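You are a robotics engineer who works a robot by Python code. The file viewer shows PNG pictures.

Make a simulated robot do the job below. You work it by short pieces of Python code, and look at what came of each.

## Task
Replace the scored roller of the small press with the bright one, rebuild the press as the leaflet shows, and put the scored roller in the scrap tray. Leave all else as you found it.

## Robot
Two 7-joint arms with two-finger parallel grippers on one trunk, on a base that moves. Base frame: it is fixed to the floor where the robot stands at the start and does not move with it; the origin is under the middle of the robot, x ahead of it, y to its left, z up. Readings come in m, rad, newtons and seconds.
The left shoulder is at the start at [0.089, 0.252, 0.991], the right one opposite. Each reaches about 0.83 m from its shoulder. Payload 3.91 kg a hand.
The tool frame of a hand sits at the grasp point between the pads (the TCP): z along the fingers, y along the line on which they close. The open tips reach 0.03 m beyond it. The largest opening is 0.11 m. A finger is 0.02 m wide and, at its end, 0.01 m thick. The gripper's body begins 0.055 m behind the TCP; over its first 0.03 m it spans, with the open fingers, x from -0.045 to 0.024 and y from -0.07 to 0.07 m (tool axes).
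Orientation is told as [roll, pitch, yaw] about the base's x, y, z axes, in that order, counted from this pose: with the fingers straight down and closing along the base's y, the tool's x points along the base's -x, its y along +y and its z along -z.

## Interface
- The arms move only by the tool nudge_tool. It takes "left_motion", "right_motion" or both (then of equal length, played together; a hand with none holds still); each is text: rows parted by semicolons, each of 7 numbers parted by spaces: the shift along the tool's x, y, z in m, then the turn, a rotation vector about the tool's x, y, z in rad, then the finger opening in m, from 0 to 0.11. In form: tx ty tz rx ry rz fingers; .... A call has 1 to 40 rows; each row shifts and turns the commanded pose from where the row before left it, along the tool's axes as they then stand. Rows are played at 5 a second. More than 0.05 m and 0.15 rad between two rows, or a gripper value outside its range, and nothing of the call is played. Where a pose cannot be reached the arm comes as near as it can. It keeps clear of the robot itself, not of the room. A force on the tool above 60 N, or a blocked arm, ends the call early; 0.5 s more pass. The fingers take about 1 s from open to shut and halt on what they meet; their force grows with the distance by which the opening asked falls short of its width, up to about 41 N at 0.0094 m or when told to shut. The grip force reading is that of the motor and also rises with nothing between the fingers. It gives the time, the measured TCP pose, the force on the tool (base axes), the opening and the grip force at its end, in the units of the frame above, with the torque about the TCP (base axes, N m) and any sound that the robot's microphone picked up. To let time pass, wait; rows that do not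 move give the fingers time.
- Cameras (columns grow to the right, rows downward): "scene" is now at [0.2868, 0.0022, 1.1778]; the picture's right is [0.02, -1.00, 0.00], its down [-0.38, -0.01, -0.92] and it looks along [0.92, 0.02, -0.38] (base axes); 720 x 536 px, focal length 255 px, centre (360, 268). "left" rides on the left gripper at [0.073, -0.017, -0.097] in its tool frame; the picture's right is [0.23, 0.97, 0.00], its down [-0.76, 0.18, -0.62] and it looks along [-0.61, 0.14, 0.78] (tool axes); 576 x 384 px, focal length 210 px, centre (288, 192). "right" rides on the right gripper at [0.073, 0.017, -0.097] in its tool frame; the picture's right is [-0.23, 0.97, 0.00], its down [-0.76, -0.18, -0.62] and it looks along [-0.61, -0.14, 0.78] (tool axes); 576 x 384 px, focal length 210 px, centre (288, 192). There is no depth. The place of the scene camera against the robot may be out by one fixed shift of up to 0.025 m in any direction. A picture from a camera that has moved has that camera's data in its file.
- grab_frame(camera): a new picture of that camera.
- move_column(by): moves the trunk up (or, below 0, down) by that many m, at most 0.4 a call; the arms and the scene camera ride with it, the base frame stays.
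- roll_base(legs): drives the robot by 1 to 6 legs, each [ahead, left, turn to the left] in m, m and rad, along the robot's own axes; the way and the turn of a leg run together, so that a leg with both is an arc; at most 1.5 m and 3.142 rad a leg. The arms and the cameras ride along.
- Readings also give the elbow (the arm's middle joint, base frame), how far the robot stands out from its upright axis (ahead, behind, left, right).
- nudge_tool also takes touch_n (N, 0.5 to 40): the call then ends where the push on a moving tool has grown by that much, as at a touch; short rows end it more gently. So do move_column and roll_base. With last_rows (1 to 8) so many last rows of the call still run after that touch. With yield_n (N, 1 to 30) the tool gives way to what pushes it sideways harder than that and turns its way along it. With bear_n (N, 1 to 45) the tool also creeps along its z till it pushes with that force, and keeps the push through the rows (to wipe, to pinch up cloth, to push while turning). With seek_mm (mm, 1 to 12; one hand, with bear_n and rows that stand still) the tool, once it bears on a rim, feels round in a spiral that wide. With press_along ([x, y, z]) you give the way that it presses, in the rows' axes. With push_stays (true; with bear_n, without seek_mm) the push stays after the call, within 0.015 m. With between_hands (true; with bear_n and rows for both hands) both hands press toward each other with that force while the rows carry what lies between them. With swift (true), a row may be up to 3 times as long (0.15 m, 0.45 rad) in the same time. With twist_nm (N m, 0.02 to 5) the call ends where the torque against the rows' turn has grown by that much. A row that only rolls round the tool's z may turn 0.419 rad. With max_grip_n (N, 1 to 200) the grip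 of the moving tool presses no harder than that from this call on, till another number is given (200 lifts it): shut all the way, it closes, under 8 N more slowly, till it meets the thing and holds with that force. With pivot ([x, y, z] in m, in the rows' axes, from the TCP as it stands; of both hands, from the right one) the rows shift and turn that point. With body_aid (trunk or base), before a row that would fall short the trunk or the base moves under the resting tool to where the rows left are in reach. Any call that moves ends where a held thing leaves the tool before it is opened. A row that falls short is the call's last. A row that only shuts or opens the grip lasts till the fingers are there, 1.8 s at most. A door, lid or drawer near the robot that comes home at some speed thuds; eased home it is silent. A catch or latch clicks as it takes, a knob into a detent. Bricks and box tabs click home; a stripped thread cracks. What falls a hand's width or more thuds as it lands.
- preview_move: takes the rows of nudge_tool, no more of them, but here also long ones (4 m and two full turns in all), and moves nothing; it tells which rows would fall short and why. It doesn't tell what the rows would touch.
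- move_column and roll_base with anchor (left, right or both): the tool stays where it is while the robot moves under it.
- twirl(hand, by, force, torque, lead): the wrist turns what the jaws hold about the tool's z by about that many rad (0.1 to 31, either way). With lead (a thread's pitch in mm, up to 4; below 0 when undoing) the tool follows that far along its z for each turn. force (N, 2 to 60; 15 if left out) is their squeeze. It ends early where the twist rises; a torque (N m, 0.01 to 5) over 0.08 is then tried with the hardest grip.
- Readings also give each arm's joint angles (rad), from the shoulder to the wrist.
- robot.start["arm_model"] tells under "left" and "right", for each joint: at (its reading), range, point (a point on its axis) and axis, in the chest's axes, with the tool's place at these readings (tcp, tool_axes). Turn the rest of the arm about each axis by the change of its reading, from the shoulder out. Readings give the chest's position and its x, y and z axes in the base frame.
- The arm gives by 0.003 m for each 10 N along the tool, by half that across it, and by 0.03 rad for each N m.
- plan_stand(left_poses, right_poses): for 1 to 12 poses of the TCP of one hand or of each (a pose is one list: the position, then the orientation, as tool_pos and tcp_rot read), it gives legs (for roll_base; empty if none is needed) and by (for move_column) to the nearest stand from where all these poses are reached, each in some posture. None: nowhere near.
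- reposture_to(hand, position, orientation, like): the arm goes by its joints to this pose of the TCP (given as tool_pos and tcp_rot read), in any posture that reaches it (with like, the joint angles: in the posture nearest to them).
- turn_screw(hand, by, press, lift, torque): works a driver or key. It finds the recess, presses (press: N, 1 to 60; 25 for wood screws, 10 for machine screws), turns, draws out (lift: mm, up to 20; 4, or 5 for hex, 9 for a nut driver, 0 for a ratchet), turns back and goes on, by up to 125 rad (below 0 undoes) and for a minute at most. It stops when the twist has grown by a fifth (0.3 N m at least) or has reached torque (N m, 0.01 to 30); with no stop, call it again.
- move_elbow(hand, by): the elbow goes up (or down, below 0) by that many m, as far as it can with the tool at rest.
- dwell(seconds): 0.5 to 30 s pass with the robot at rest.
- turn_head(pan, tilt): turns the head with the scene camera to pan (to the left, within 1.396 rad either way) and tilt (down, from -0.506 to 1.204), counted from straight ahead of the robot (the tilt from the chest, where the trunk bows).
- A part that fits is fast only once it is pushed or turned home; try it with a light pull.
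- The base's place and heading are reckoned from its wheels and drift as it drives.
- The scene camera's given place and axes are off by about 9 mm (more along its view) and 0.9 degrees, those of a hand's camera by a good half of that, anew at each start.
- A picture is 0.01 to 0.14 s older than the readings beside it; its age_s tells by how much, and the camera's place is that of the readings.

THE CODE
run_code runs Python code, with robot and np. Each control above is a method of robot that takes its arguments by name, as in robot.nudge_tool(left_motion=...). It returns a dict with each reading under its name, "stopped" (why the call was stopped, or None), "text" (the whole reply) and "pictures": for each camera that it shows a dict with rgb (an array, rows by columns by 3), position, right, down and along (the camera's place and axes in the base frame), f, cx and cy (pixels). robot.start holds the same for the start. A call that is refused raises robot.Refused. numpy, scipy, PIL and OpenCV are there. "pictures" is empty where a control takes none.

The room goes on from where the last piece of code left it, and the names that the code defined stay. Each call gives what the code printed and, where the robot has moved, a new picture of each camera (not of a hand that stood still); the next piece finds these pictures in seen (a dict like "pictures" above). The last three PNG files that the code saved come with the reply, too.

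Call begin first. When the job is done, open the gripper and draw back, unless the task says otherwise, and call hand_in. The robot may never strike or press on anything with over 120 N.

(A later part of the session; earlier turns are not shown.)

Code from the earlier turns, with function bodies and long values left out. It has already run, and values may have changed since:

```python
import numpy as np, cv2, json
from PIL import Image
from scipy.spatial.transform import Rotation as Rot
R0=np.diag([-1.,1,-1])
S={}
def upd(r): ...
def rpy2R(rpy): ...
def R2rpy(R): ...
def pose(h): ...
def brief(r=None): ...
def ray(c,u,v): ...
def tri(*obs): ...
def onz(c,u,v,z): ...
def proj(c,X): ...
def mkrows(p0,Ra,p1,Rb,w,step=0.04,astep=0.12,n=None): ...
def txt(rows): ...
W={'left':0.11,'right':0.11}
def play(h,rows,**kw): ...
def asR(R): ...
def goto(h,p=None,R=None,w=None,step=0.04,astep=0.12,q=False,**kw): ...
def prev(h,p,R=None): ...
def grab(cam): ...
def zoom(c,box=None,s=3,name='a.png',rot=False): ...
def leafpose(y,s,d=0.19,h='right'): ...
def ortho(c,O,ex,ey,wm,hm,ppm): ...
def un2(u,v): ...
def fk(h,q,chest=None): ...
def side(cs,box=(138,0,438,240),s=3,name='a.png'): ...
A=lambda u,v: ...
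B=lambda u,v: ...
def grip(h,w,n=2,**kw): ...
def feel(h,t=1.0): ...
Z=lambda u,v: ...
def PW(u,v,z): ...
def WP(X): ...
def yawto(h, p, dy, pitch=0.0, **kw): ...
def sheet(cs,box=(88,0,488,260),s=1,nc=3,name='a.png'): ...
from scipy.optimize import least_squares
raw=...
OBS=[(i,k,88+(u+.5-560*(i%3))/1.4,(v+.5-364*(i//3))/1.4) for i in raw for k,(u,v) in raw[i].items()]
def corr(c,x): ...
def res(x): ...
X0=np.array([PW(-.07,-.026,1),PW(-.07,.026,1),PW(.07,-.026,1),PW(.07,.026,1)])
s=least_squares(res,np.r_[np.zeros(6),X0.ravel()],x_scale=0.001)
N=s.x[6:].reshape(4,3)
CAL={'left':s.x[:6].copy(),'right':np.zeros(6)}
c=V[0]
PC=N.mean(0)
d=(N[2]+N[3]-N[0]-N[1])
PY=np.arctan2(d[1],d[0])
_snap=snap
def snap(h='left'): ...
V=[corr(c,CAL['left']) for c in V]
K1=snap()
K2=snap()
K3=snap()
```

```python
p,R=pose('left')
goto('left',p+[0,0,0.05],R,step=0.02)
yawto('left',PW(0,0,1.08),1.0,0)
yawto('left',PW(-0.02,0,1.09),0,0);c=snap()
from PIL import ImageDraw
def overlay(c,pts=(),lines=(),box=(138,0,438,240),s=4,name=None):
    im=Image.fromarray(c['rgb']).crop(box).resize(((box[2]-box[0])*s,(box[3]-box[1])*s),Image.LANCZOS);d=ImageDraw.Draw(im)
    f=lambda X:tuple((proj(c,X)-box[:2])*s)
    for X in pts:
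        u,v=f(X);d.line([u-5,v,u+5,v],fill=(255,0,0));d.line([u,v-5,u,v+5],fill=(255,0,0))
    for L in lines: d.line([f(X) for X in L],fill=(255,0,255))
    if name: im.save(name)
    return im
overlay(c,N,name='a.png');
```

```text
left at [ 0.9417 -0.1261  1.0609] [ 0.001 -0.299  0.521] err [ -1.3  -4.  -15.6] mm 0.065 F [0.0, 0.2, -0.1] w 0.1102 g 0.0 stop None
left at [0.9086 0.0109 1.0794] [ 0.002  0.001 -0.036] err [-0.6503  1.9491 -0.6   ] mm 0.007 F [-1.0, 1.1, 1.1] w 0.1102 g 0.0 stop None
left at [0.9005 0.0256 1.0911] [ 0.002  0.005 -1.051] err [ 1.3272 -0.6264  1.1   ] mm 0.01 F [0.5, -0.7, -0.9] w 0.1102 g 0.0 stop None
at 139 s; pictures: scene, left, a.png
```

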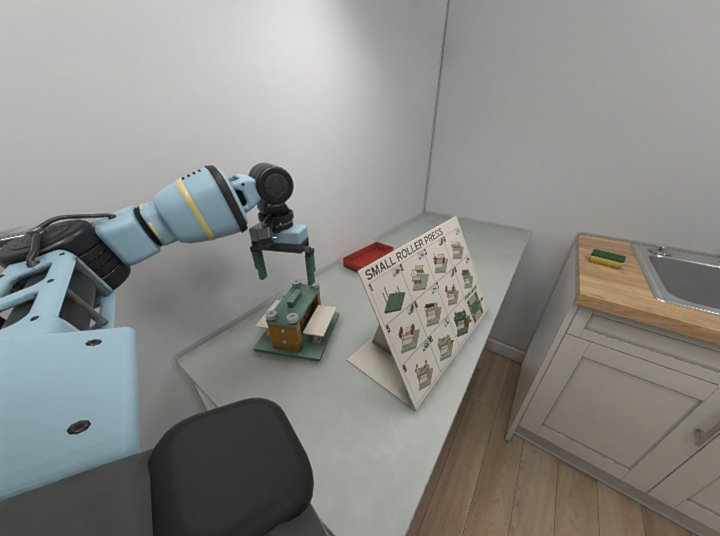

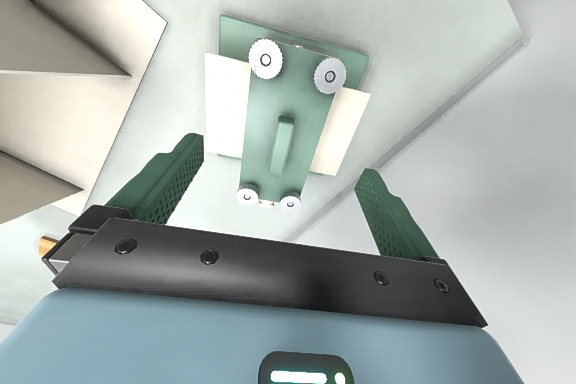

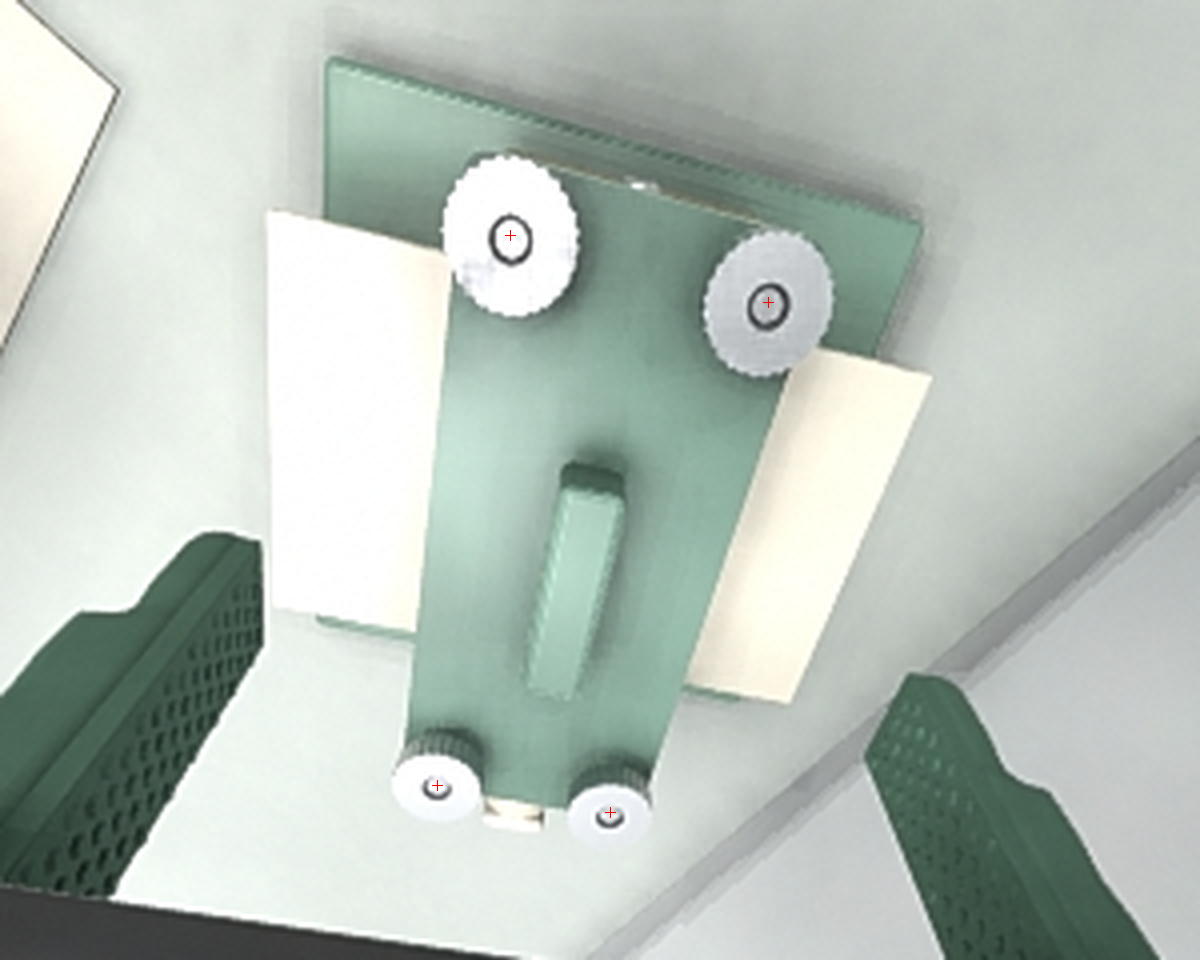

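```python
Q=lambda u,v:(168+(u%780+.5)/3,(v%600+.5)/3)
def T(n,*o):
    X,e=tri(*o);print(n,WP(X),np.round(np.array(e)*1000,1));return X
T('handle end',(K1,*Q(377,277)),(K2,*Q(1216,366)),(K3,*Q(279,938)),(V[6],*Q(1449,686)))
T('hub inner',(K2,*Q(1038,384)),(K3,*Q(464,1064)),(V[6],*Q(1322,826)))
T('plate top outer',(K1,*Q(347,464)),(K2,*Q(1101,405)),(K3,*Q(392,1078)))
T('low shaft',(K2,*Q(1014,340)),(K3,*Q(478,996)))
T('blk corner bottom v-',(K1,*Q(420,466)),(K3,*Q(511,853)))
T('blk corner 1 v-',(K1,*Q(425,499)),(K3,*Q(524,909)))
T('blk corner 2 v-',(K1,*Q(432,553)),(K3,*Q(541,981)))
T('base corner v-',(K1,*Q(539,468)),(K3,*Q(552,650)))
T('blk corner bottom v+',(K1,*Q(245,434)),(K2,*Q(1035,200)))
tR=K3['tR'];tp=K3['tp']
print([WP(tp+tR@[x,y,0.03]) for x in(-.01,.01) for y in(.055,.065)])
for i in range(6):
    d=0.004*(-1)**i
    play('left',[[d,0,0,0,0,0,0.11]]+[[0,0,0,0,0,0,0.11]]*3);a=S['left_tool_pos'];c=snap()
    print(a,S['left_tool_pos'],S['left_tcp_rot'],S['chest position'])
```

```text
handle end [0.1504 0.0002 0.9127] [2.4 1.5 0.9 0.9]
hub inner [ 0.0909 -0.0004  0.9599] [0.6 2.6 2.2]
plate top outer [0.1107 0.0009 0.9684] [1.1 0.7 1.1]
low shaft [ 0.0796 -0.0007  0.9256] [0.5 0.5]
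blk corner bottom v- [ 0.0786 -0.0372  0.8987] [0.9 0.9]
blk corner 1 v- [ 0.0787 -0.0364  0.9268] [0.2 0.2]
blk corner 2 v- [ 0.0781 -0.0363  0.9596] [0.3 0.3]
base corner v- [ 0.0872 -0.0881  0.8943] [1.5 1.5]
blk corner bottom v+ [0.0779 0.0366 0.9008] [1.2 1.2]
[array([ 0.0742, -0.0169,  1.0045]), array([ 0.0642, -0.0166,  1.0052]), array([ 0.0733, -0.0359,  0.9984]), array([ 0.0634, -0.0356,  0.999 ])]
[0.8989, 0.0297, 1.0922] [0.8988, 0.0296, 1.0922] [0.003, 0.006, -1.045] [0.3708, 0.4404, 1.1987]
[0.8984, 0.0262, 1.0916] [0.8984, 0.0262, 1.0916] [0.003, 0.006, -1.045] [0.3708, 0.4404, 1.1987]
[0.8974, 0.0301, 1.0906] [0.8974, 0.0301, 1.0906] [0.003, 0.006, -1.045] [0.3708, 0.4404, 1.1987]
[0.9, 0.0257, 1.0914] [0.8998, 0.0256, 1.0915] [0.003, 0.006, -1.045] [0.3708, 0.4404, 1.1987]
[0.8979, 0.0304, 1.0912] [0.8979, 0.0303, 1.0912] [0.003, 0.006, -1.045] [0.3708, 0.4404, 1.1987]
[0.9003, 0.0255, 1.0908] [0.9003, 0.0255, 1.0908] [0.003, 0.006, -1.045] [0.3708, 0.4404, 1.1987]
at 148 s; pictures: scene
```

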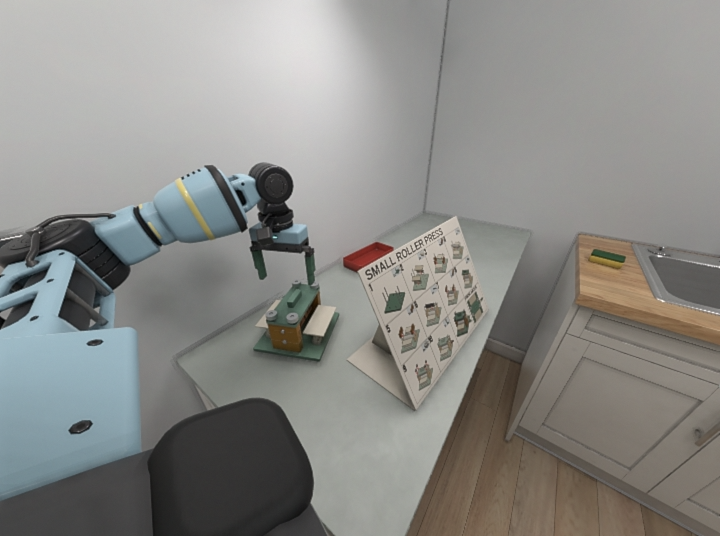

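```python
def nutc(c,X,rad=0.018,ppm=10000):
    im=ortho(c,X,[1,0,0],[0,1,0],2*rad,2*rad,ppm).astype(float).mean(2)
    n=im.shape[0];yy,xx=np.mgrid[-60:61,-60:61];rr=np.hypot(xx,yy)/ppm
    k=-np.exp(-((rr-0.004)/0.0006)**2);k=(k-k[rr<0.006].mean())*(rr<0.006)
    s=cv2.filter2D(im,-1,k);m=50;sub=s[n//2-m:n//2+m,n//2-m:n//2+m];j,i=np.unravel_index(sub.argmax(),sub.shape)
    return np.array(X)+[(i-m+.5)/ppm,-(j-m+.5)/ppm,0]
for i in range(8):
    d=0.004*(-1)**i
    play('left',[[d,0,0,0,0,0,0.11]]+[[0,0,0,0,0,0,0.11]]*3);c=snap()
    print(S['left_tool_pos'],S['left_tcp_rot'],[((nutc(c,N[k])-N[k])[:2]*1000).round(1).tolist() for k in range(4)])
```

```text
[0.899, 0.0282, 1.0902] [0.003, 0.006, -1.045] [[0.2, 0.8], [0.4, 0.8], [0.6, -0.3], [1.0, -0.6]]
[0.9003, 0.0248, 1.0897] [0.003, 0.006, -1.045] [[-0.3, 0.4], [-0.3, 0.3], [-0.2, -0.1], [0.1, -0.6]]
[0.8984, 0.0282, 1.0908] [0.003, 0.006, -1.045] [[-0.8, -0.3], [-0.8, -0.5], [-1.1, -0.5], [-0.7, -1.1]]
[0.8991, 0.0253, 1.0907] [0.003, 0.006, -1.045] [[0.1, 0.4], [0.0, 0.1], [-0.0, 0.4], [0.1, -0.1]]
[0.8987, 0.0273, 1.0909] [0.003, 0.006, -1.045] [[1.0, -0.4], [1.1, -0.8], [1.0, -0.8], [1.2, -1.4]]
[0.9008, 0.026, 1.0898] [0.003, 0.006, -1.045] [[-0.3, -0.4], [-0.3, -0.5], [-0.4, -0.5], [-0.1, -1.1]]
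[0.898, 0.0281, 1.0913] [0.003, 0.006, -1.045] [[-0.0, -1.3], [0.1, -1.4], [0.1, -1.8], [0.4, -2.1]]
[0.9002, 0.0251, 1.0906] [0.003, 0.006, -1.045] [[-0.2, -1.3], [-0.0, -1.4], [-0.4, -1.8], [0.1, -2.3]]
at 159 s; pictures: scene
```

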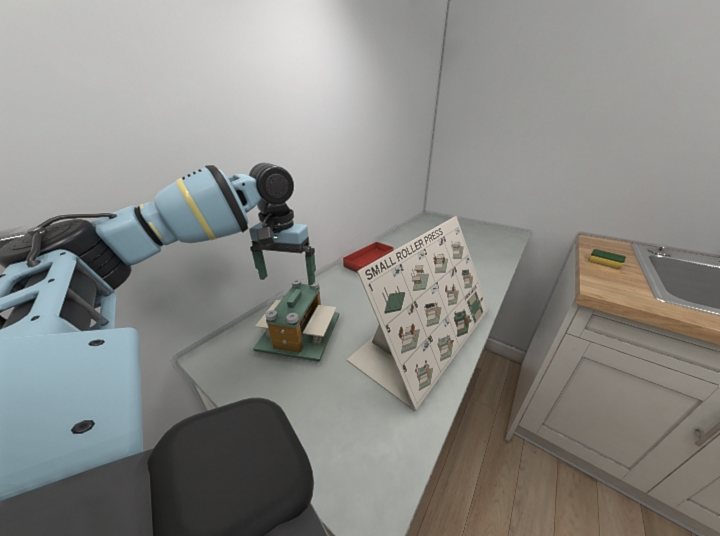

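```python
CMD={};NC={}
def resync(h):
    CMD[h]=pose(h);NC[h]=1
resync('right');resync('left');CMD['left']=(np.array([0.8999,0.0255,1.0907]),CMD['left'][1]);NC['left']=2
LASTROT={}
def play(h,rows,**kw):
    r=None
    for i in range(0,len(rows),40):
        ch=rows[i:i+40]
        r=upd(robot.nudge_tool(**{h+'_motion':txt(ch)},**kw))
        p,R=CMD[h]
        for x in ch:
            p=p+R@np.array(x[:3]);R=R@Rot.from_rotvec(x[3:6]).as_matrix()
        CMD[h]=(p,R)
        t=r['text']
        if r['stopped'] or 'measured one' in t or any(k in kw for k in('bear_n','yield_n','seek_mm')):
            resync(h)
        elif np.linalg.norm(np.array(ch)[:,:6])>0.003 and np.linalg.norm(S[h+'_ft_force'])<2.5:
            pm,Rm=pose(h);e=pm-p
            if np.linalg.norm(e)<0.005:
                g=1/(NC[h]+1);NC[h]=min(NC[h]+1,6)
                if S[h+'_tcp_rot']!=LASTROT.get(h): R=R@Rot.from_rotvec(g*Rot.from_matrix(R.T@Rm).as_rotvec()).as_matrix()
                CMD[h]=(p+g*e,R)
        LASTROT[h]=S[h+'_tcp_rot']
        if r['stopped']: break
    W[h]=rows[-1][6]
    return r
def extra(r):
    known=('clock','left_','right_','left joints','right joints','trunk','robot x','stands','chest','head pan','stops so')
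    return ' | '.join(l for l in r['text'].split('\n') if not l.startswith(known))
def st(h='left',r=None):
    p,R=pose(h);a=Rot.from_matrix(Rot.from_euler('z',-PY).as_matrix()@R@R0.T).as_euler('xyz')
    print(h[0],'uvz',WP(p),'rpy',a.round(3),'F',np.round(Rot.from_euler('z',-PY).apply(S[h+'_ft_force']),1),'T',np.round(Rot.from_euler('z',-PY).apply(S[h+'_torque']),2),'w',S[h+'_gripper_width'],'g',S[h+'_grip_force'],'el',S[h+'_elbow'],extra(r) if r else '')
def goto(h,p=None,R=None,w=None,step=0.04,astep=0.12,q=False,hold=0,**kw):
    p0,Ra=CMD[h]
    p=p0 if p is None else np.array(p,float); R=Ra if R is None else asR(R); w=W[h] if w is None else w
    r=play(h,mkrows(p0,Ra,p,R,w,step,astep)+[[0,0,0,0,0,0,w]]*hold,**kw)
    if not q or r['stopped']: st(h,r)
    return r
def PR(dy=0,pitch=0,roll=0): return Rot.from_euler('z',PY+dy).as_matrix()@Rot.from_euler('xy',[roll,pitch]).as_matrix()@R0
def go(u,v,z,dy=0,w=None,h='left',pitch=0,roll=0,**kw): return goto(h,PW(u,v,z),PR(dy,pitch,roll),w,**kw)
def rel(du=0,dv=0,dz=0,h='left',**kw):
    p=WP(CMD[h][0])+[du,dv,dz];return goto(h,PW(*p),**kw)
def grip(h,w,n=2,**kw):
    r=play(h,[[0,0,0,0,0,0,w]]*n,**kw);st(h,r);return r
def feel(h='left',t=1.0):
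    r=upd(robot.dwell(seconds=t));st(h,r);return Rot.from_euler('z',-PY).apply(S[h+'_ft_force'])
go(0.05,0,1.07,w=0.04)
go(0.102,0,1.05)
go(0.102,0,1.02)
c=snap()
def circ(cen,r,ax='z',n=24):
    t=np.linspace(0,2*np.pi,n+1);u,v,z=cen
    return [PW(u+r*np.cos(a),v+r*np.sin(a),z) if ax=='z' else PW(u,v+r*np.cos(a),z+r*np.sin(a)) for a in t]
overlay(c,N,[circ((0.104,0,0.959),0.011,'u')],name='a.png');
```

```text
l uvz [0.0494 0.0001 1.07  ] rpy [-0.002  0.    -0.002] F [-0.4 -0.5  0.2] T [-0.01  0.02 -0.05] w 0.0397 g 0.1 el [0.931, 0.2679, 1.1897] 
l uvz [ 0.1027 -0.0006  1.0514] rpy [-0.005  0.    -0.003] F [-0.1 -0.6 -0.4] T [0.03 0.02 0.  ] w 0.0397 g 0.1 el [0.9117, 0.2189, 1.1829] 
l uvz [0.1021 0.0008 1.018 ] rpy [-0.005 -0.001 -0.003] F [-0.2  0.8 -0.2] T [0.01 0.02 0.  ] w 0.0397 g 0.1 el [0.9104, 0.2237, 1.1724]
at 162 s; pictures: scene, left, a.png
```

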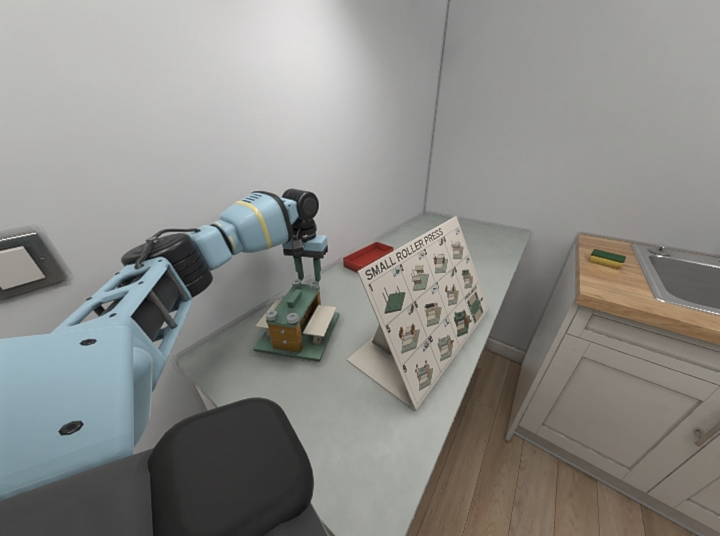

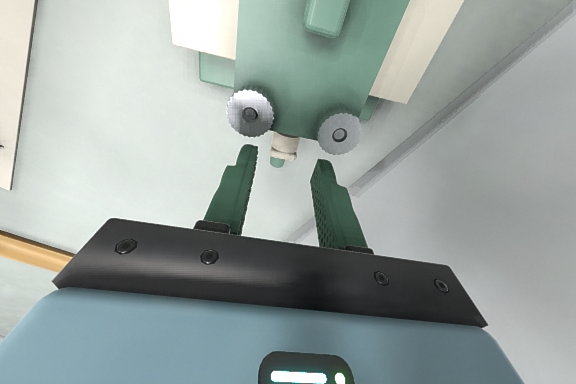

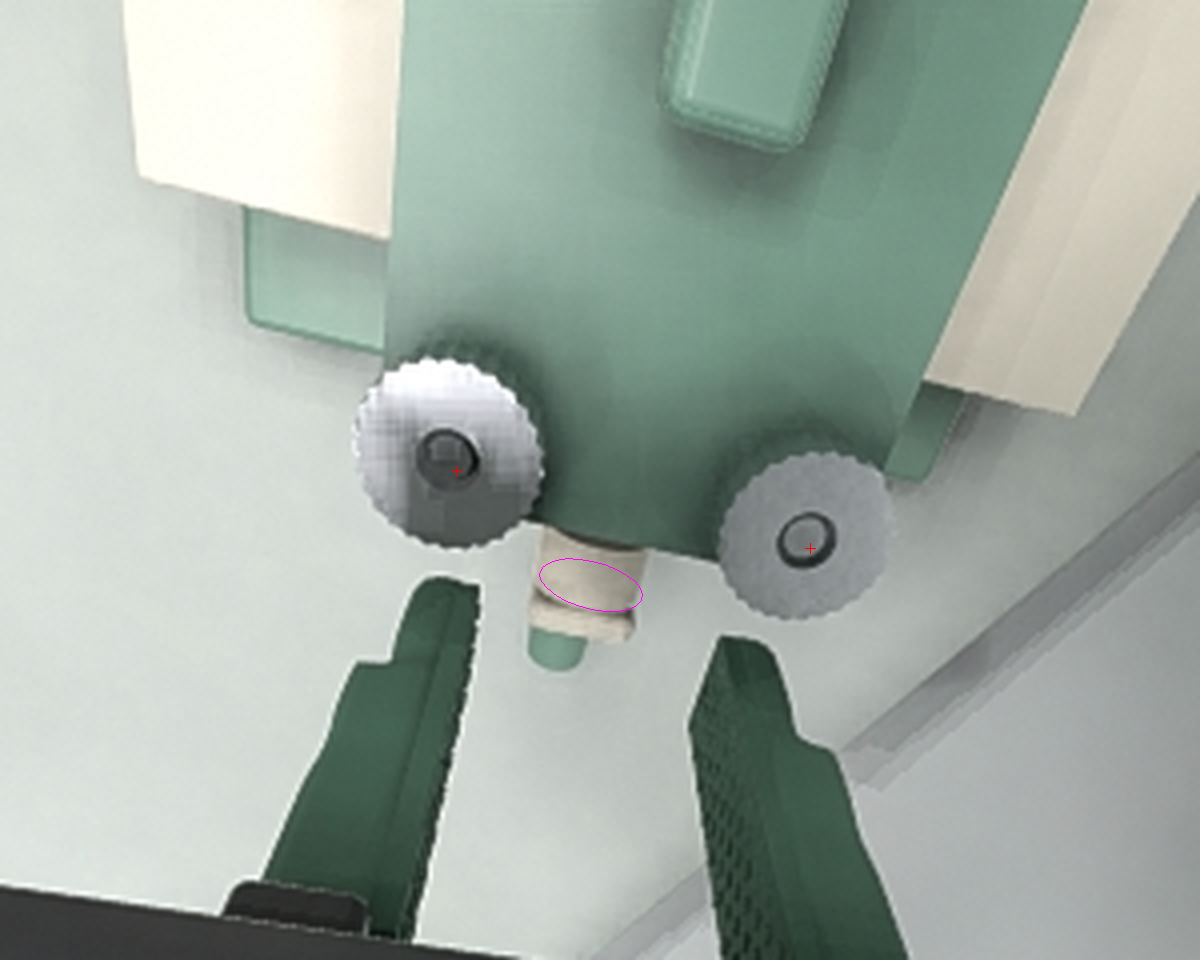

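```python
allc=V+[K1,K2,c]
TC=np.array([x['tR'].T@(x['position']-x['tp']) for x in allc]);print(TC.mean(0),TC.std(0))
RC=Rot.from_matrix([x['tR'].T@np.array([x['right'],x['down'],x['along']]).T for x in allc]);print((RC*RC.mean().inv()).as_rotvec().std(0))
TCAM=TC.mean(0);RCAM=RC.mean().as_matrix()
def usecmd(c,h='left'):
    c=dict(c);p,R=CMD[h];c['tp'],c['tR']=p,R;c['position']=p+R@TCAM;c['right'],c['down'],c['along']=(R@RCAM).T;return c
go(0.102,0,0.976,step=0.01,touch_n=4)
grip('left',0.0,4,max_grip_n=30)
feel()
CR0=snap();CRP=CMD['left']
r=rel(du=0.006,step=0.002,touch_n=8)
feel()
CR1=snap()
sheet([CR0,CR1],box=(188,0,388,220),s=4,nc=2)
```

```text
[ 0.0765 -0.0167 -0.1022] [0.0011 0.0006 0.0007]
[0.0017 0.0013 0.0013]
l uvz [0.1043 0.0005 0.9766] rpy [-0.003 -0.001 -0.002] F [-0.1  0.3 -1.2] T [-0.    0.04 -0.04] w 0.0397 g 0.1 el [0.9099, 0.2245, 1.1633] 
l uvz [0.1042 0.0004 0.9765] rpy [-0.003  0.     0.002] F [-0.1 -1.3  1. ] T [-0.01  0.02  0.  ] w 0.0214 g 26.4 el [0.9099, 0.2245, 1.1633] 
l uvz [0.1043 0.0005 0.9765] rpy [-0.003  0.     0.002] F [ 0.2 -1.3  0.1] T [-0.05 -0.03  0.01] w 0.0214 g 26.7 el [0.9099, 0.2245, 1.1633] 
l uvz [0.1046 0.0004 0.9763] rpy [-0.003  0.     0.002] F [-0.5 -0.2 -0.4] T [-0.04  0.    0.  ] w 0.0214 g 26.6 el [0.9121, 0.2231, 1.1592] heard: pop | stopped in row 3 (left hand): the force on the tool changed by as much as was asked; the commanded pose now lies on the row's line, as far along as the tool got
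l uvz [0.1048 0.0003 0.9762] rpy [-0.003  0.     0.002] F [-0.2 -0.7 -0.1] T [-0.01 -0.02  0.02] w 0.0214 g 26.5 el [0.9121, 0.2231, 1.1592]
at 171 s; pictures: scene, left, a.png
```

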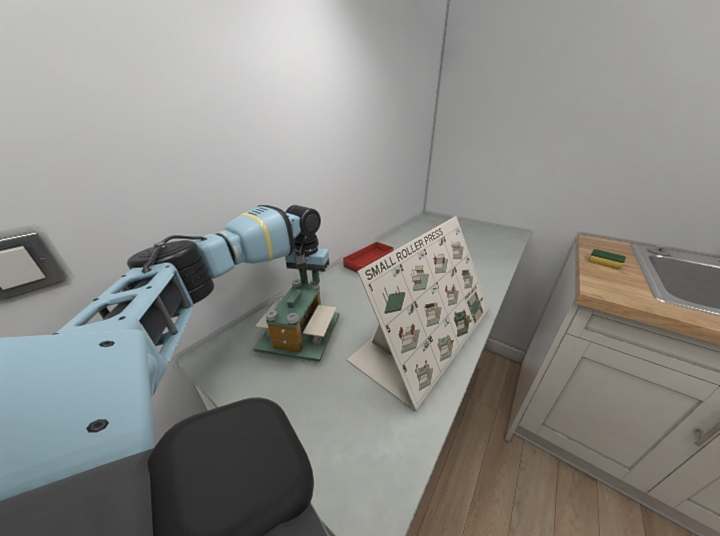

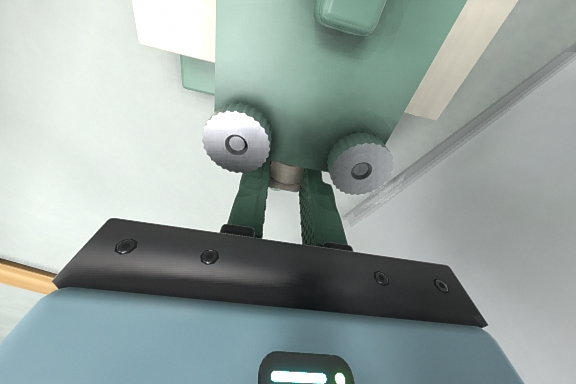

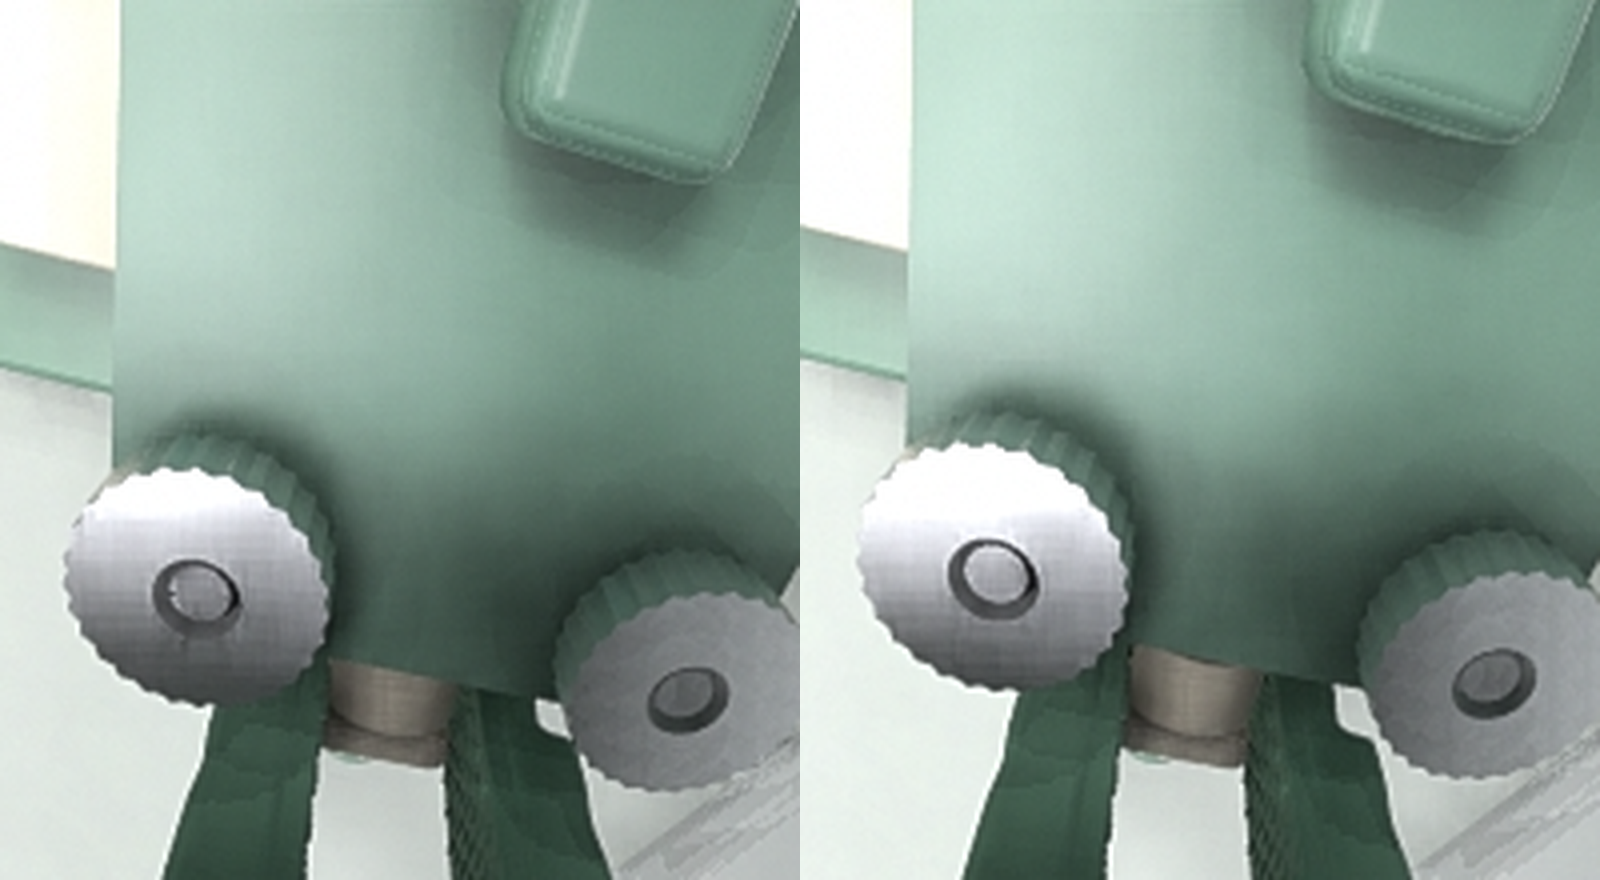

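```python
CRS=[CR0,CR1]
for i in range(4):
    r=rel(du=0.006,step=0.002,touch_n=6)
    CRS.append(snap())
    if r['stopped']: break
sheet(CRS[2:],box=(208,80,368,220),s=5,nc=2)
```

```text
l uvz [ 0.1112 -0.0012  0.9771] rpy [-0.003  0.     0.002] F [-0.3  1.  -0.3] T [-0.    0.01  0.04] w 0.0214 g 27.1 el [0.9048, 0.2197, 1.1608] 
l uvz [ 0.1171 -0.0003  0.9766] rpy [-0.003  0.     0.002] F [-0.8  0.2  0.5] T [ 0.01 -0.02  0.  ] w 0.0214 g 26.3 el [0.9049, 0.2099, 1.158] 
l uvz [0.1219 0.0005 0.975 ] rpy [-0.003  0.     0.002] F [ 0.2 -0.6  0.1] T [-0.01  0.05 -0.03] w 0.0214 g 26.6 el [0.8984, 0.2022, 1.159] 
l uvz [ 0.1281 -0.001   0.9772] rpy [-0.002 -0.003  0.003] F [ 0.9 -0.3  0.2] T [ 0.03  0.02 -0.02] w 0.0214 g 26.3 el [0.8955, 0.1956, 1.1568]
at 177 s; pictures: scene, left, a.png
```

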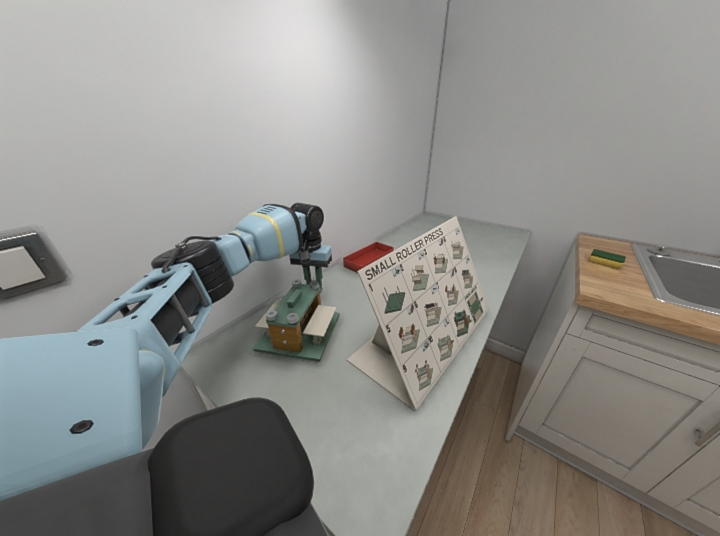

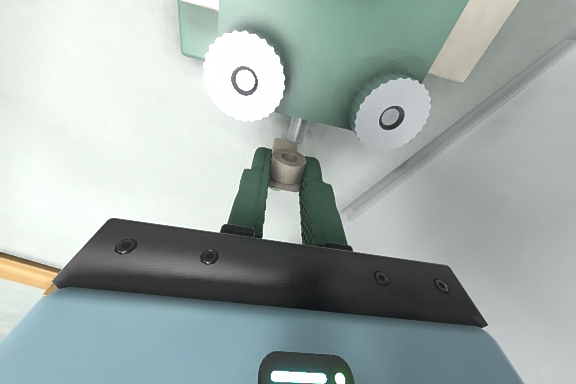

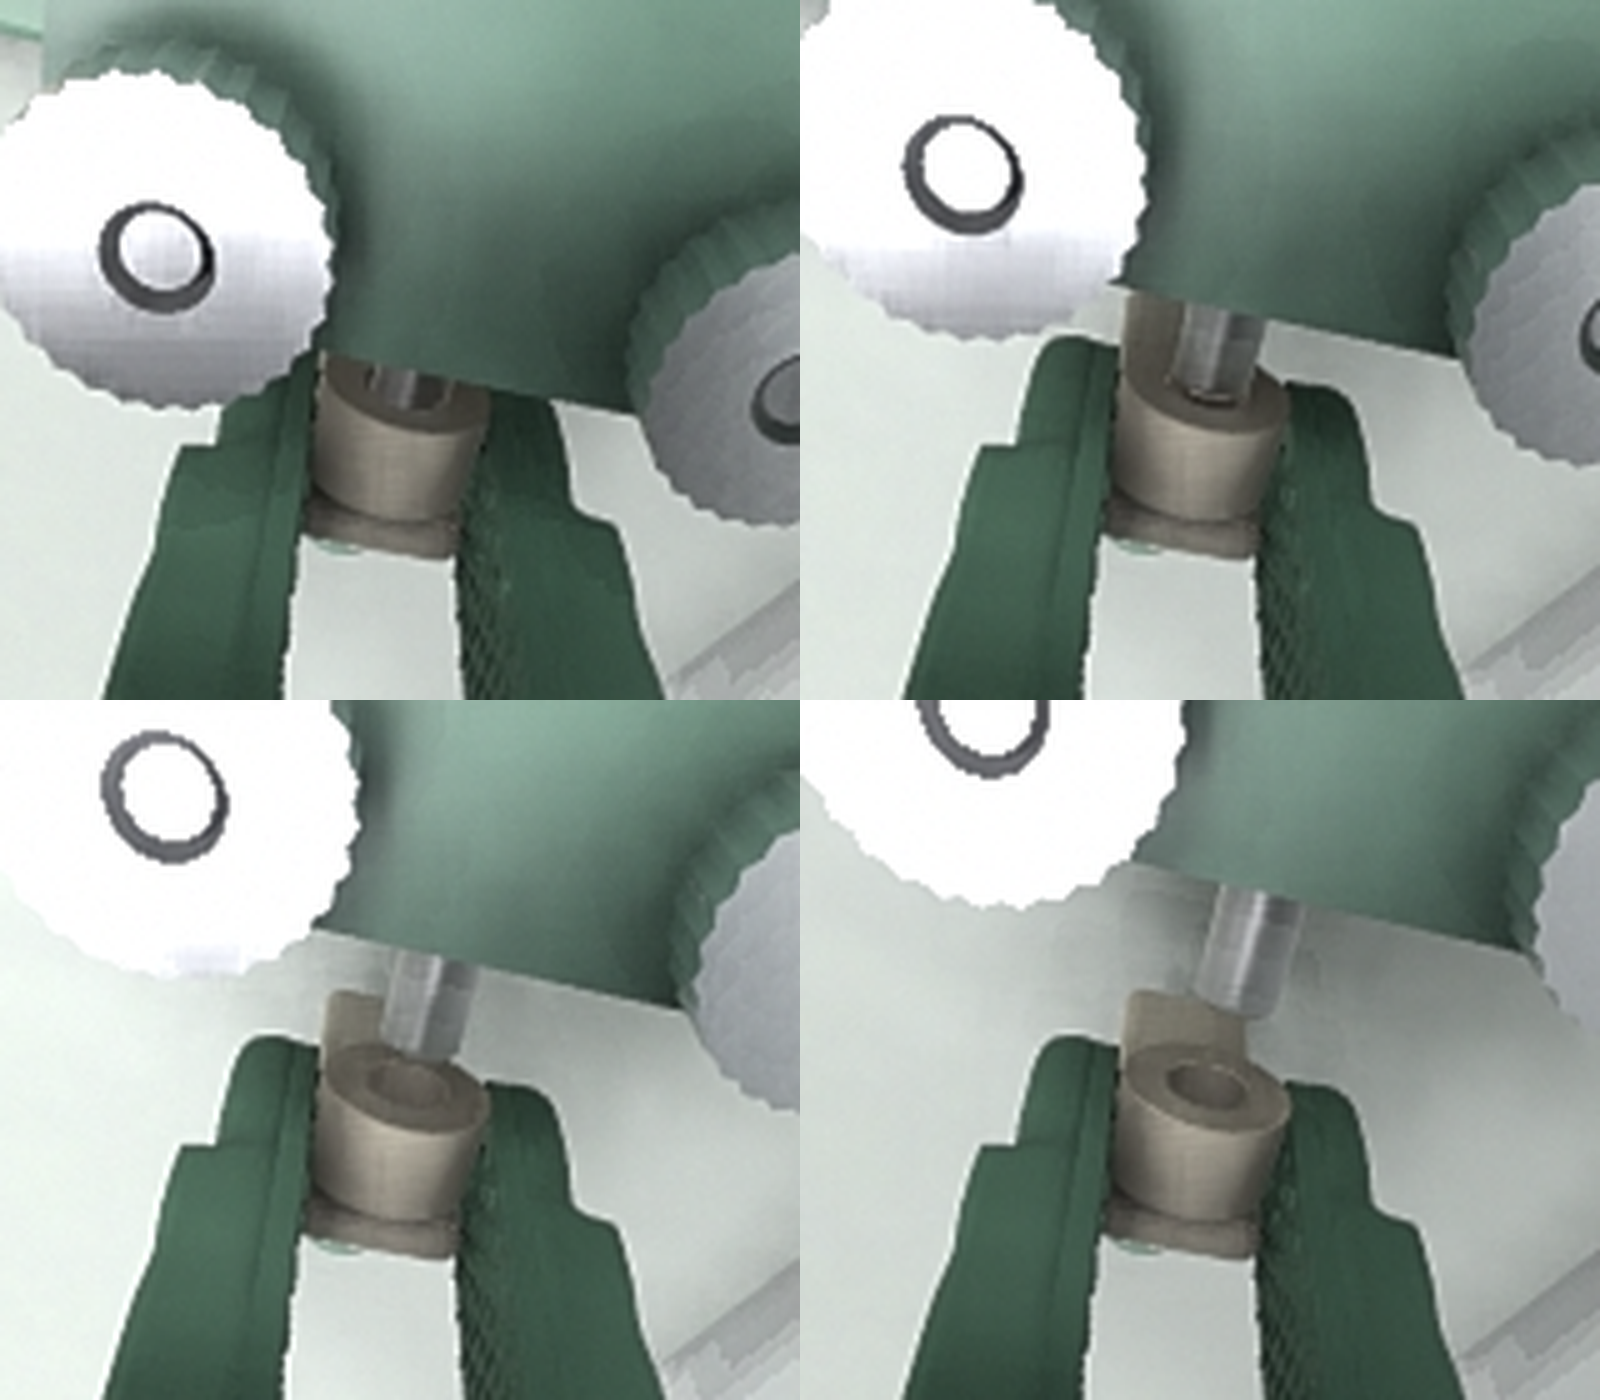

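```python
CRANK_HOME=WP(CRP[0]);print(CRANK_HOME,WP(CMD['left'][0]))
go(0.128,-0.105,0.978,step=0.02)
r=go(0.128,-0.105,0.955,step=0.002,touch_n=2.5)
feel()
```

```text
[0.1024 0.0001 0.9761] [ 0.1286 -0.0003  0.9764]
l uvz [ 0.1266 -0.1062  0.9792] rpy [-0.002 -0.001  0.004] F [-0.4 -0.  -1.2] T [0.   0.02 0.04] w 0.0214 g 27.0 el [0.8589, 0.1546, 1.1494] 
l uvz [ 0.1291 -0.1041  0.9554] rpy [-0.004 -0.001  0.004] F [-0.6 -0.5  1.7] T [-0.03  0.01  0.02] w 0.0214 g 26.0 el [0.8579, 0.1552, 1.138] 
l uvz [ 0.1291 -0.1041  0.9554] rpy [-0.004 -0.001  0.004] F [ 0.3 -0.5  1.4] T [-0.01 -0.02  0.02] w 0.0214 g 26.4 el [0.8579, 0.1552, 1.138]
at 182 s; pictures: scene, left
```

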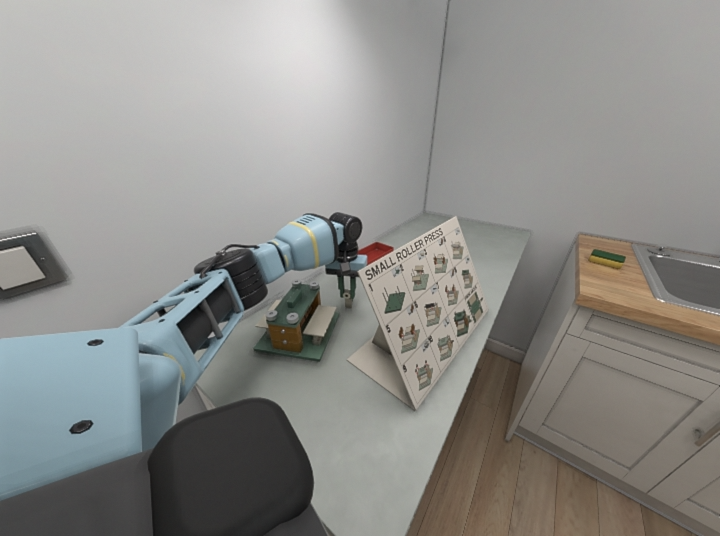

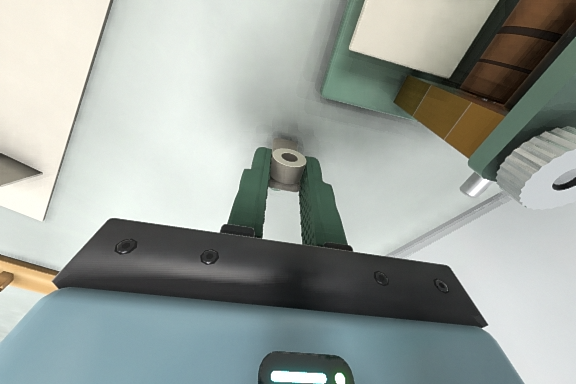

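```python
rel(dz=-0.0005,hold=2)
CRANK_PARK=(CMD['left'][0].copy(),CMD['left'][1].copy());print(WP(CRANK_PARK[0]))
a=snap()
grip('left',0.026,3)
b=snap();feel(t=1.5);c=snap()
sheet([a,b,c],box=(238,110,338,220),s=5,nc=3)
```

```text
l uvz [ 0.1291 -0.1041  0.9554] rpy [-0.004 -0.001  0.004] F [-0.1 -0.1  1.2] T [-0.04 -0.01 -0.02] w 0.0214 g 26.8 el [0.8579, 0.1552, 1.138] 
[ 0.1282 -0.1049  0.9546]
l uvz [ 0.1272 -0.1039  0.9541] rpy [0.005 0.    0.001] F [ 0.5 -0.4  0.3] T [ 0.02  0.02 -0.05] w 0.0263 g 0.1 el [0.8577, 0.1537, 1.1383] 
l uvz [ 0.1273 -0.104   0.9542] rpy [0.005 0.    0.001] F [-0.3  0.2 -0.5] T [ 0.02 -0.01  0.01] w 0.0263 g 0.1 el [0.8577, 0.1537, 1.1383]
at 187 s; pictures: scene, left, a.png
```

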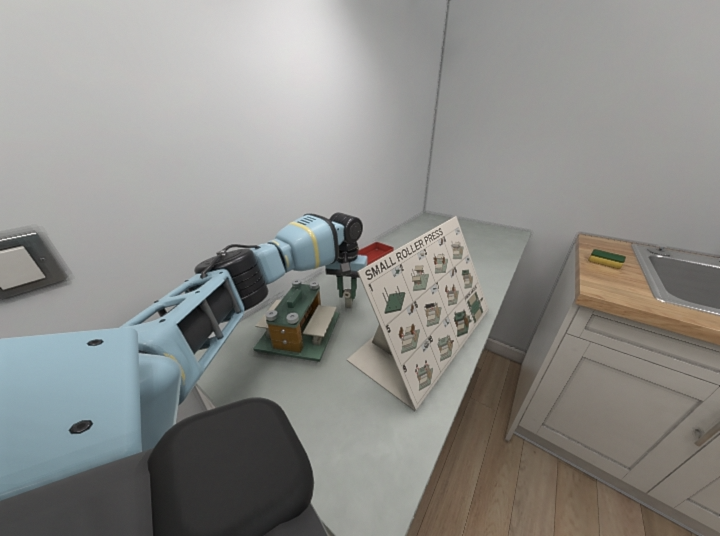

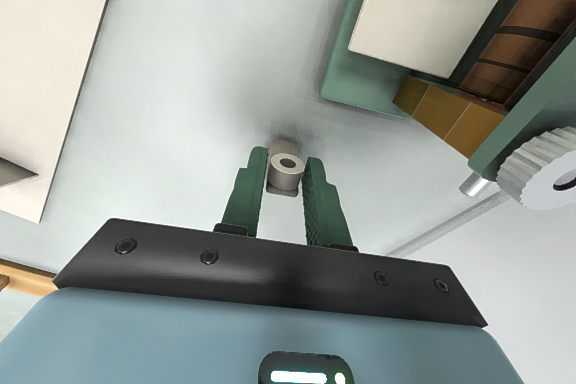

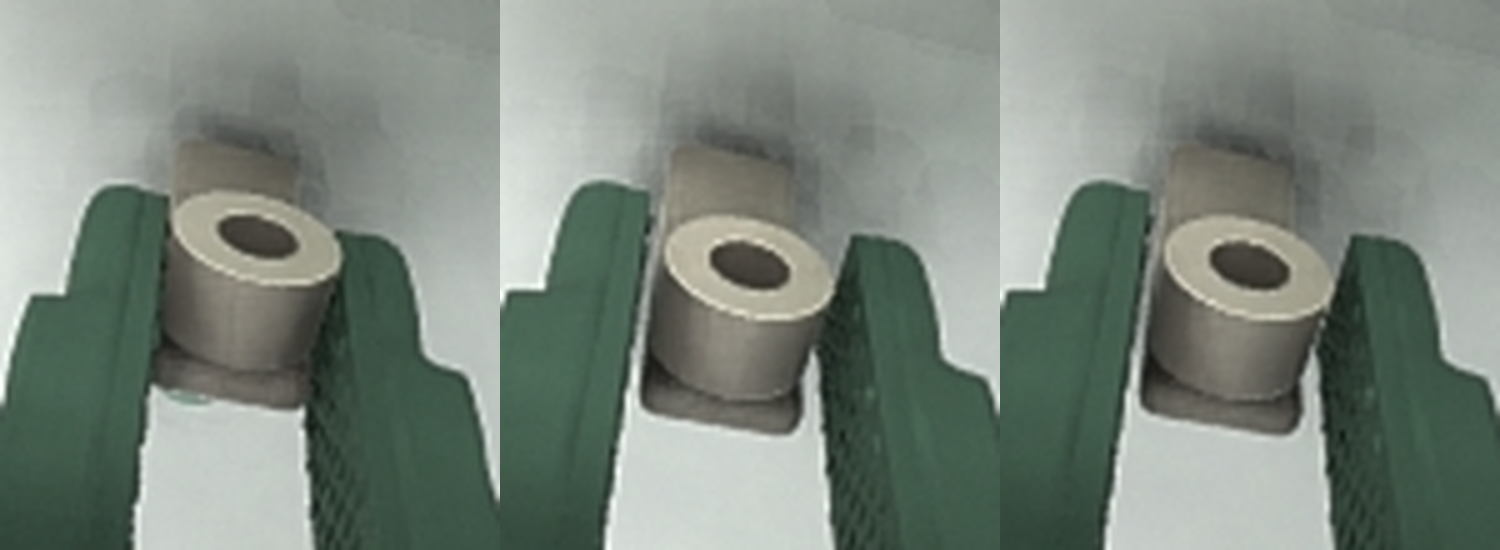

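```python
grip('left',0.04,2)
CRANK_PIC=snap()
rel(dz=0.09,step=0.02,q=True)
for u,v in[(350,213),(570,45)]: print('wall',onz(CRS[-1],u,v,0.886))
for u,v in[(700,301),(1040,270)]: print('wall',onz(V[1],88+(u-560)/1.4,v/1.4,0.886))
NUV={1:(-0.0705,-0.02625),2:(-0.0705,0.02625),3:(0.0705,-0.02625),4:(0.0705,0.02625)}
go(*NUV[3],1.06,w=0.04,q=True)
go(*NUV[3],1.04)
c=usecmd(snap());print(WP(nutc(c,PW(*NUV[3],1.002))),WP(nutc(c,PW(*NUV[4],1.002))))
overlay(c,N,[circ((*NUV[3],z),0.013) for z in(1.002,0.99)],name='a.png',box=(188,60,438,240),s=6);
```

```text
l uvz [ 0.1273 -0.1043  0.9542] rpy [0.005 0.    0.001] F [ 0.3 -0.6 -0.2] T [-0.01 -0.01 -0.01] w 0.0404 g 0.1 el [0.8577, 0.1537, 1.1383] 
wall [ 1.1075 -0.1276  0.886 ]
wall [1.0831 0.0918 0.886 ]
wall [ 1.1183 -0.1893  0.886 ]
wall [1.0725 0.2583 0.886 ]
l uvz [ 0.0694 -0.0264  1.041 ] rpy [0.005 0.001 0.003] F [-0.2 -0.3  0.6] T [-0.02 -0.03  0.02] w 0.0404 g 0.1 el [0.918, 0.2379, 1.1806] 
[ 0.0704 -0.0275  1.002 ] [0.0705 0.0249 1.002 ]
at 192 s; pictures: scene, left, a.png
```

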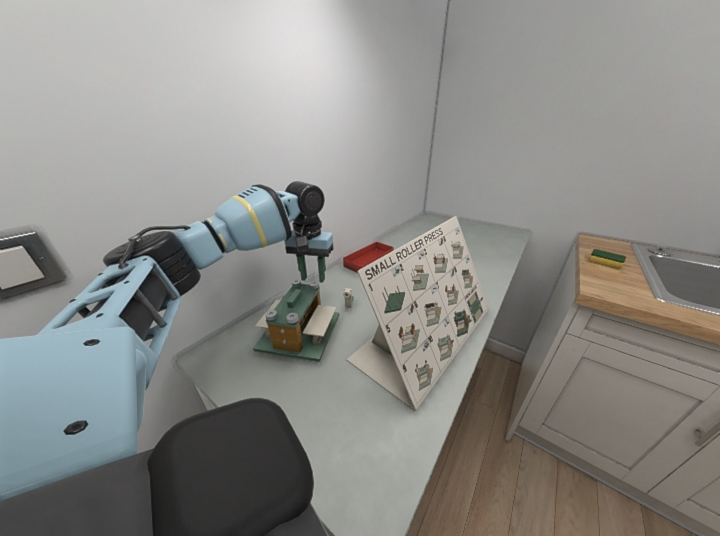

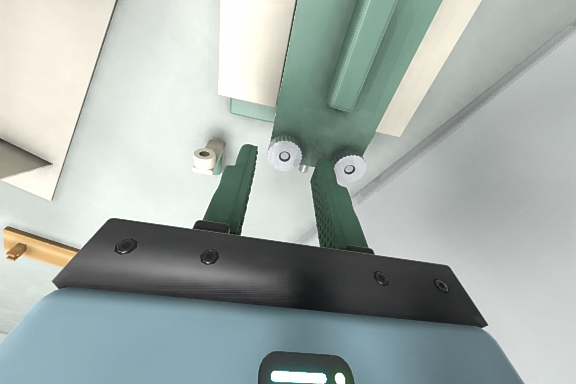

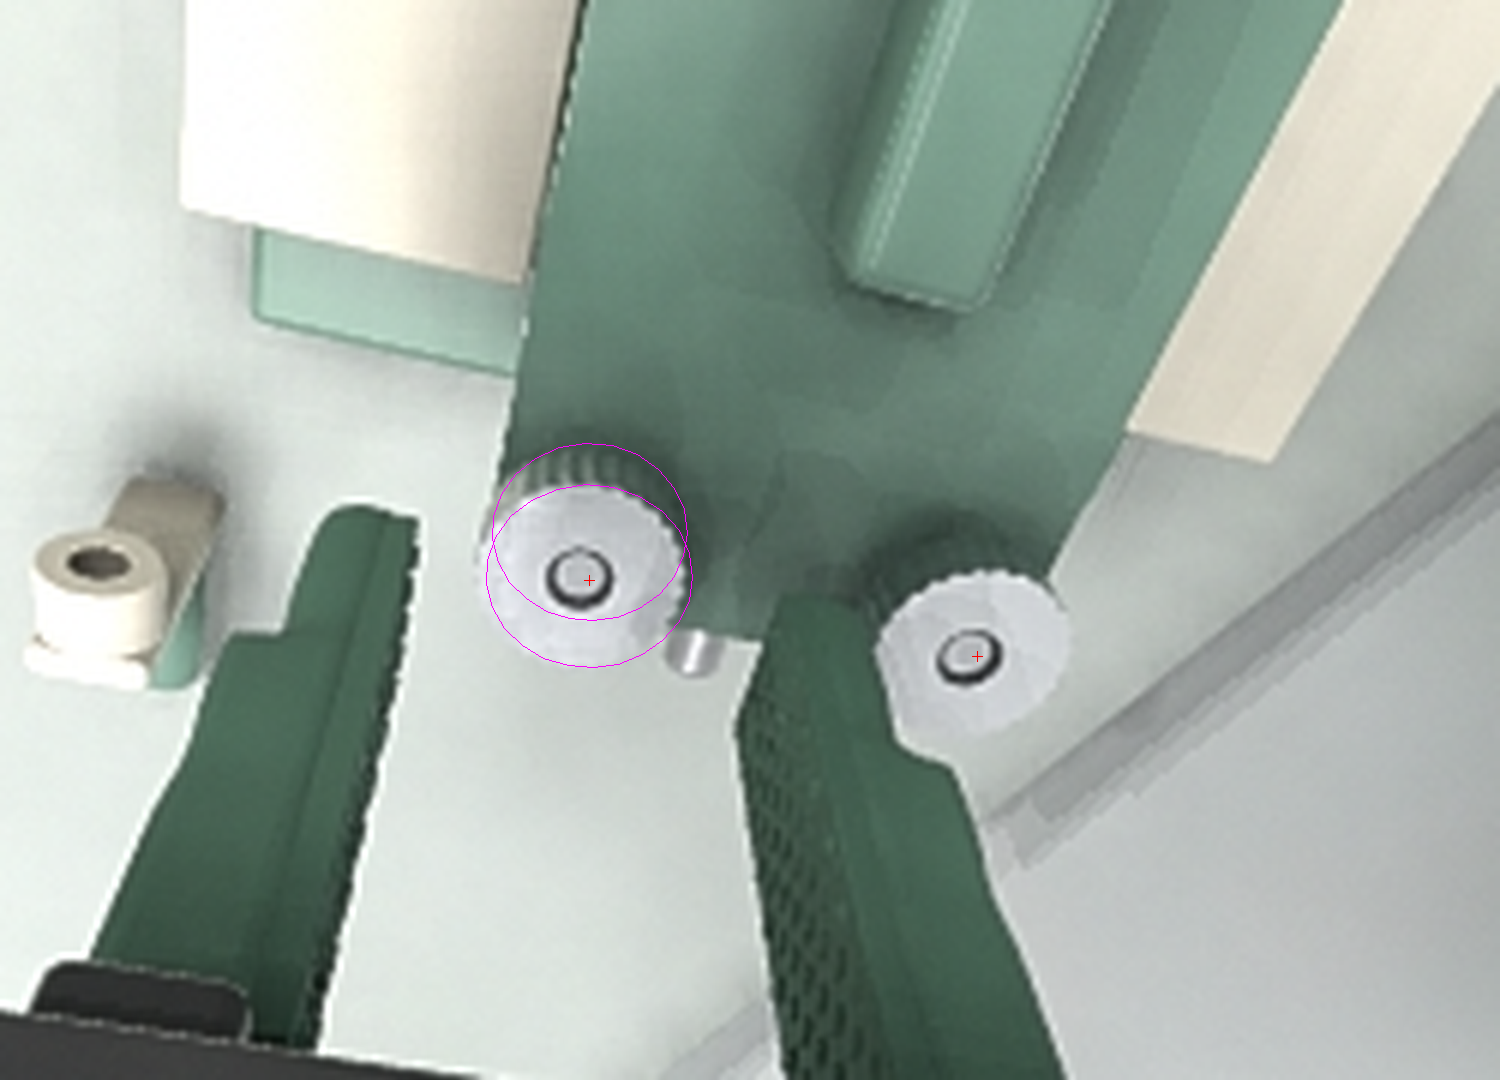

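```python
go(0.0705,-0.027,1.028,w=0.036,step=0.006,q=True)
r=go(0.0705,-0.027,1.012,step=0.001,touch_n=2.5)
feel()
```

```text
l uvz [ 0.0703 -0.0272  1.0147] rpy [-0.002 -0.001  0.002] F [0.4 0.6 0.3] T [ 0.    0.   -0.02] w 0.036 g 0.0 el [0.9175, 0.2434, 1.1738] stopped in row 15 (left hand): the force on the tool changed by as much as was asked; the commanded pose now lies on the row's line, as far along as the tool got
l uvz [ 0.0703 -0.027   1.0147] rpy [-0.002 -0.001  0.002] F [ 0.1 -0.3  0.3] T [-0.01  0.03  0.  ] w 0.036 g 0.1 el [0.9175, 0.2434, 1.1738]
at 197 s; pictures: scene, left
```

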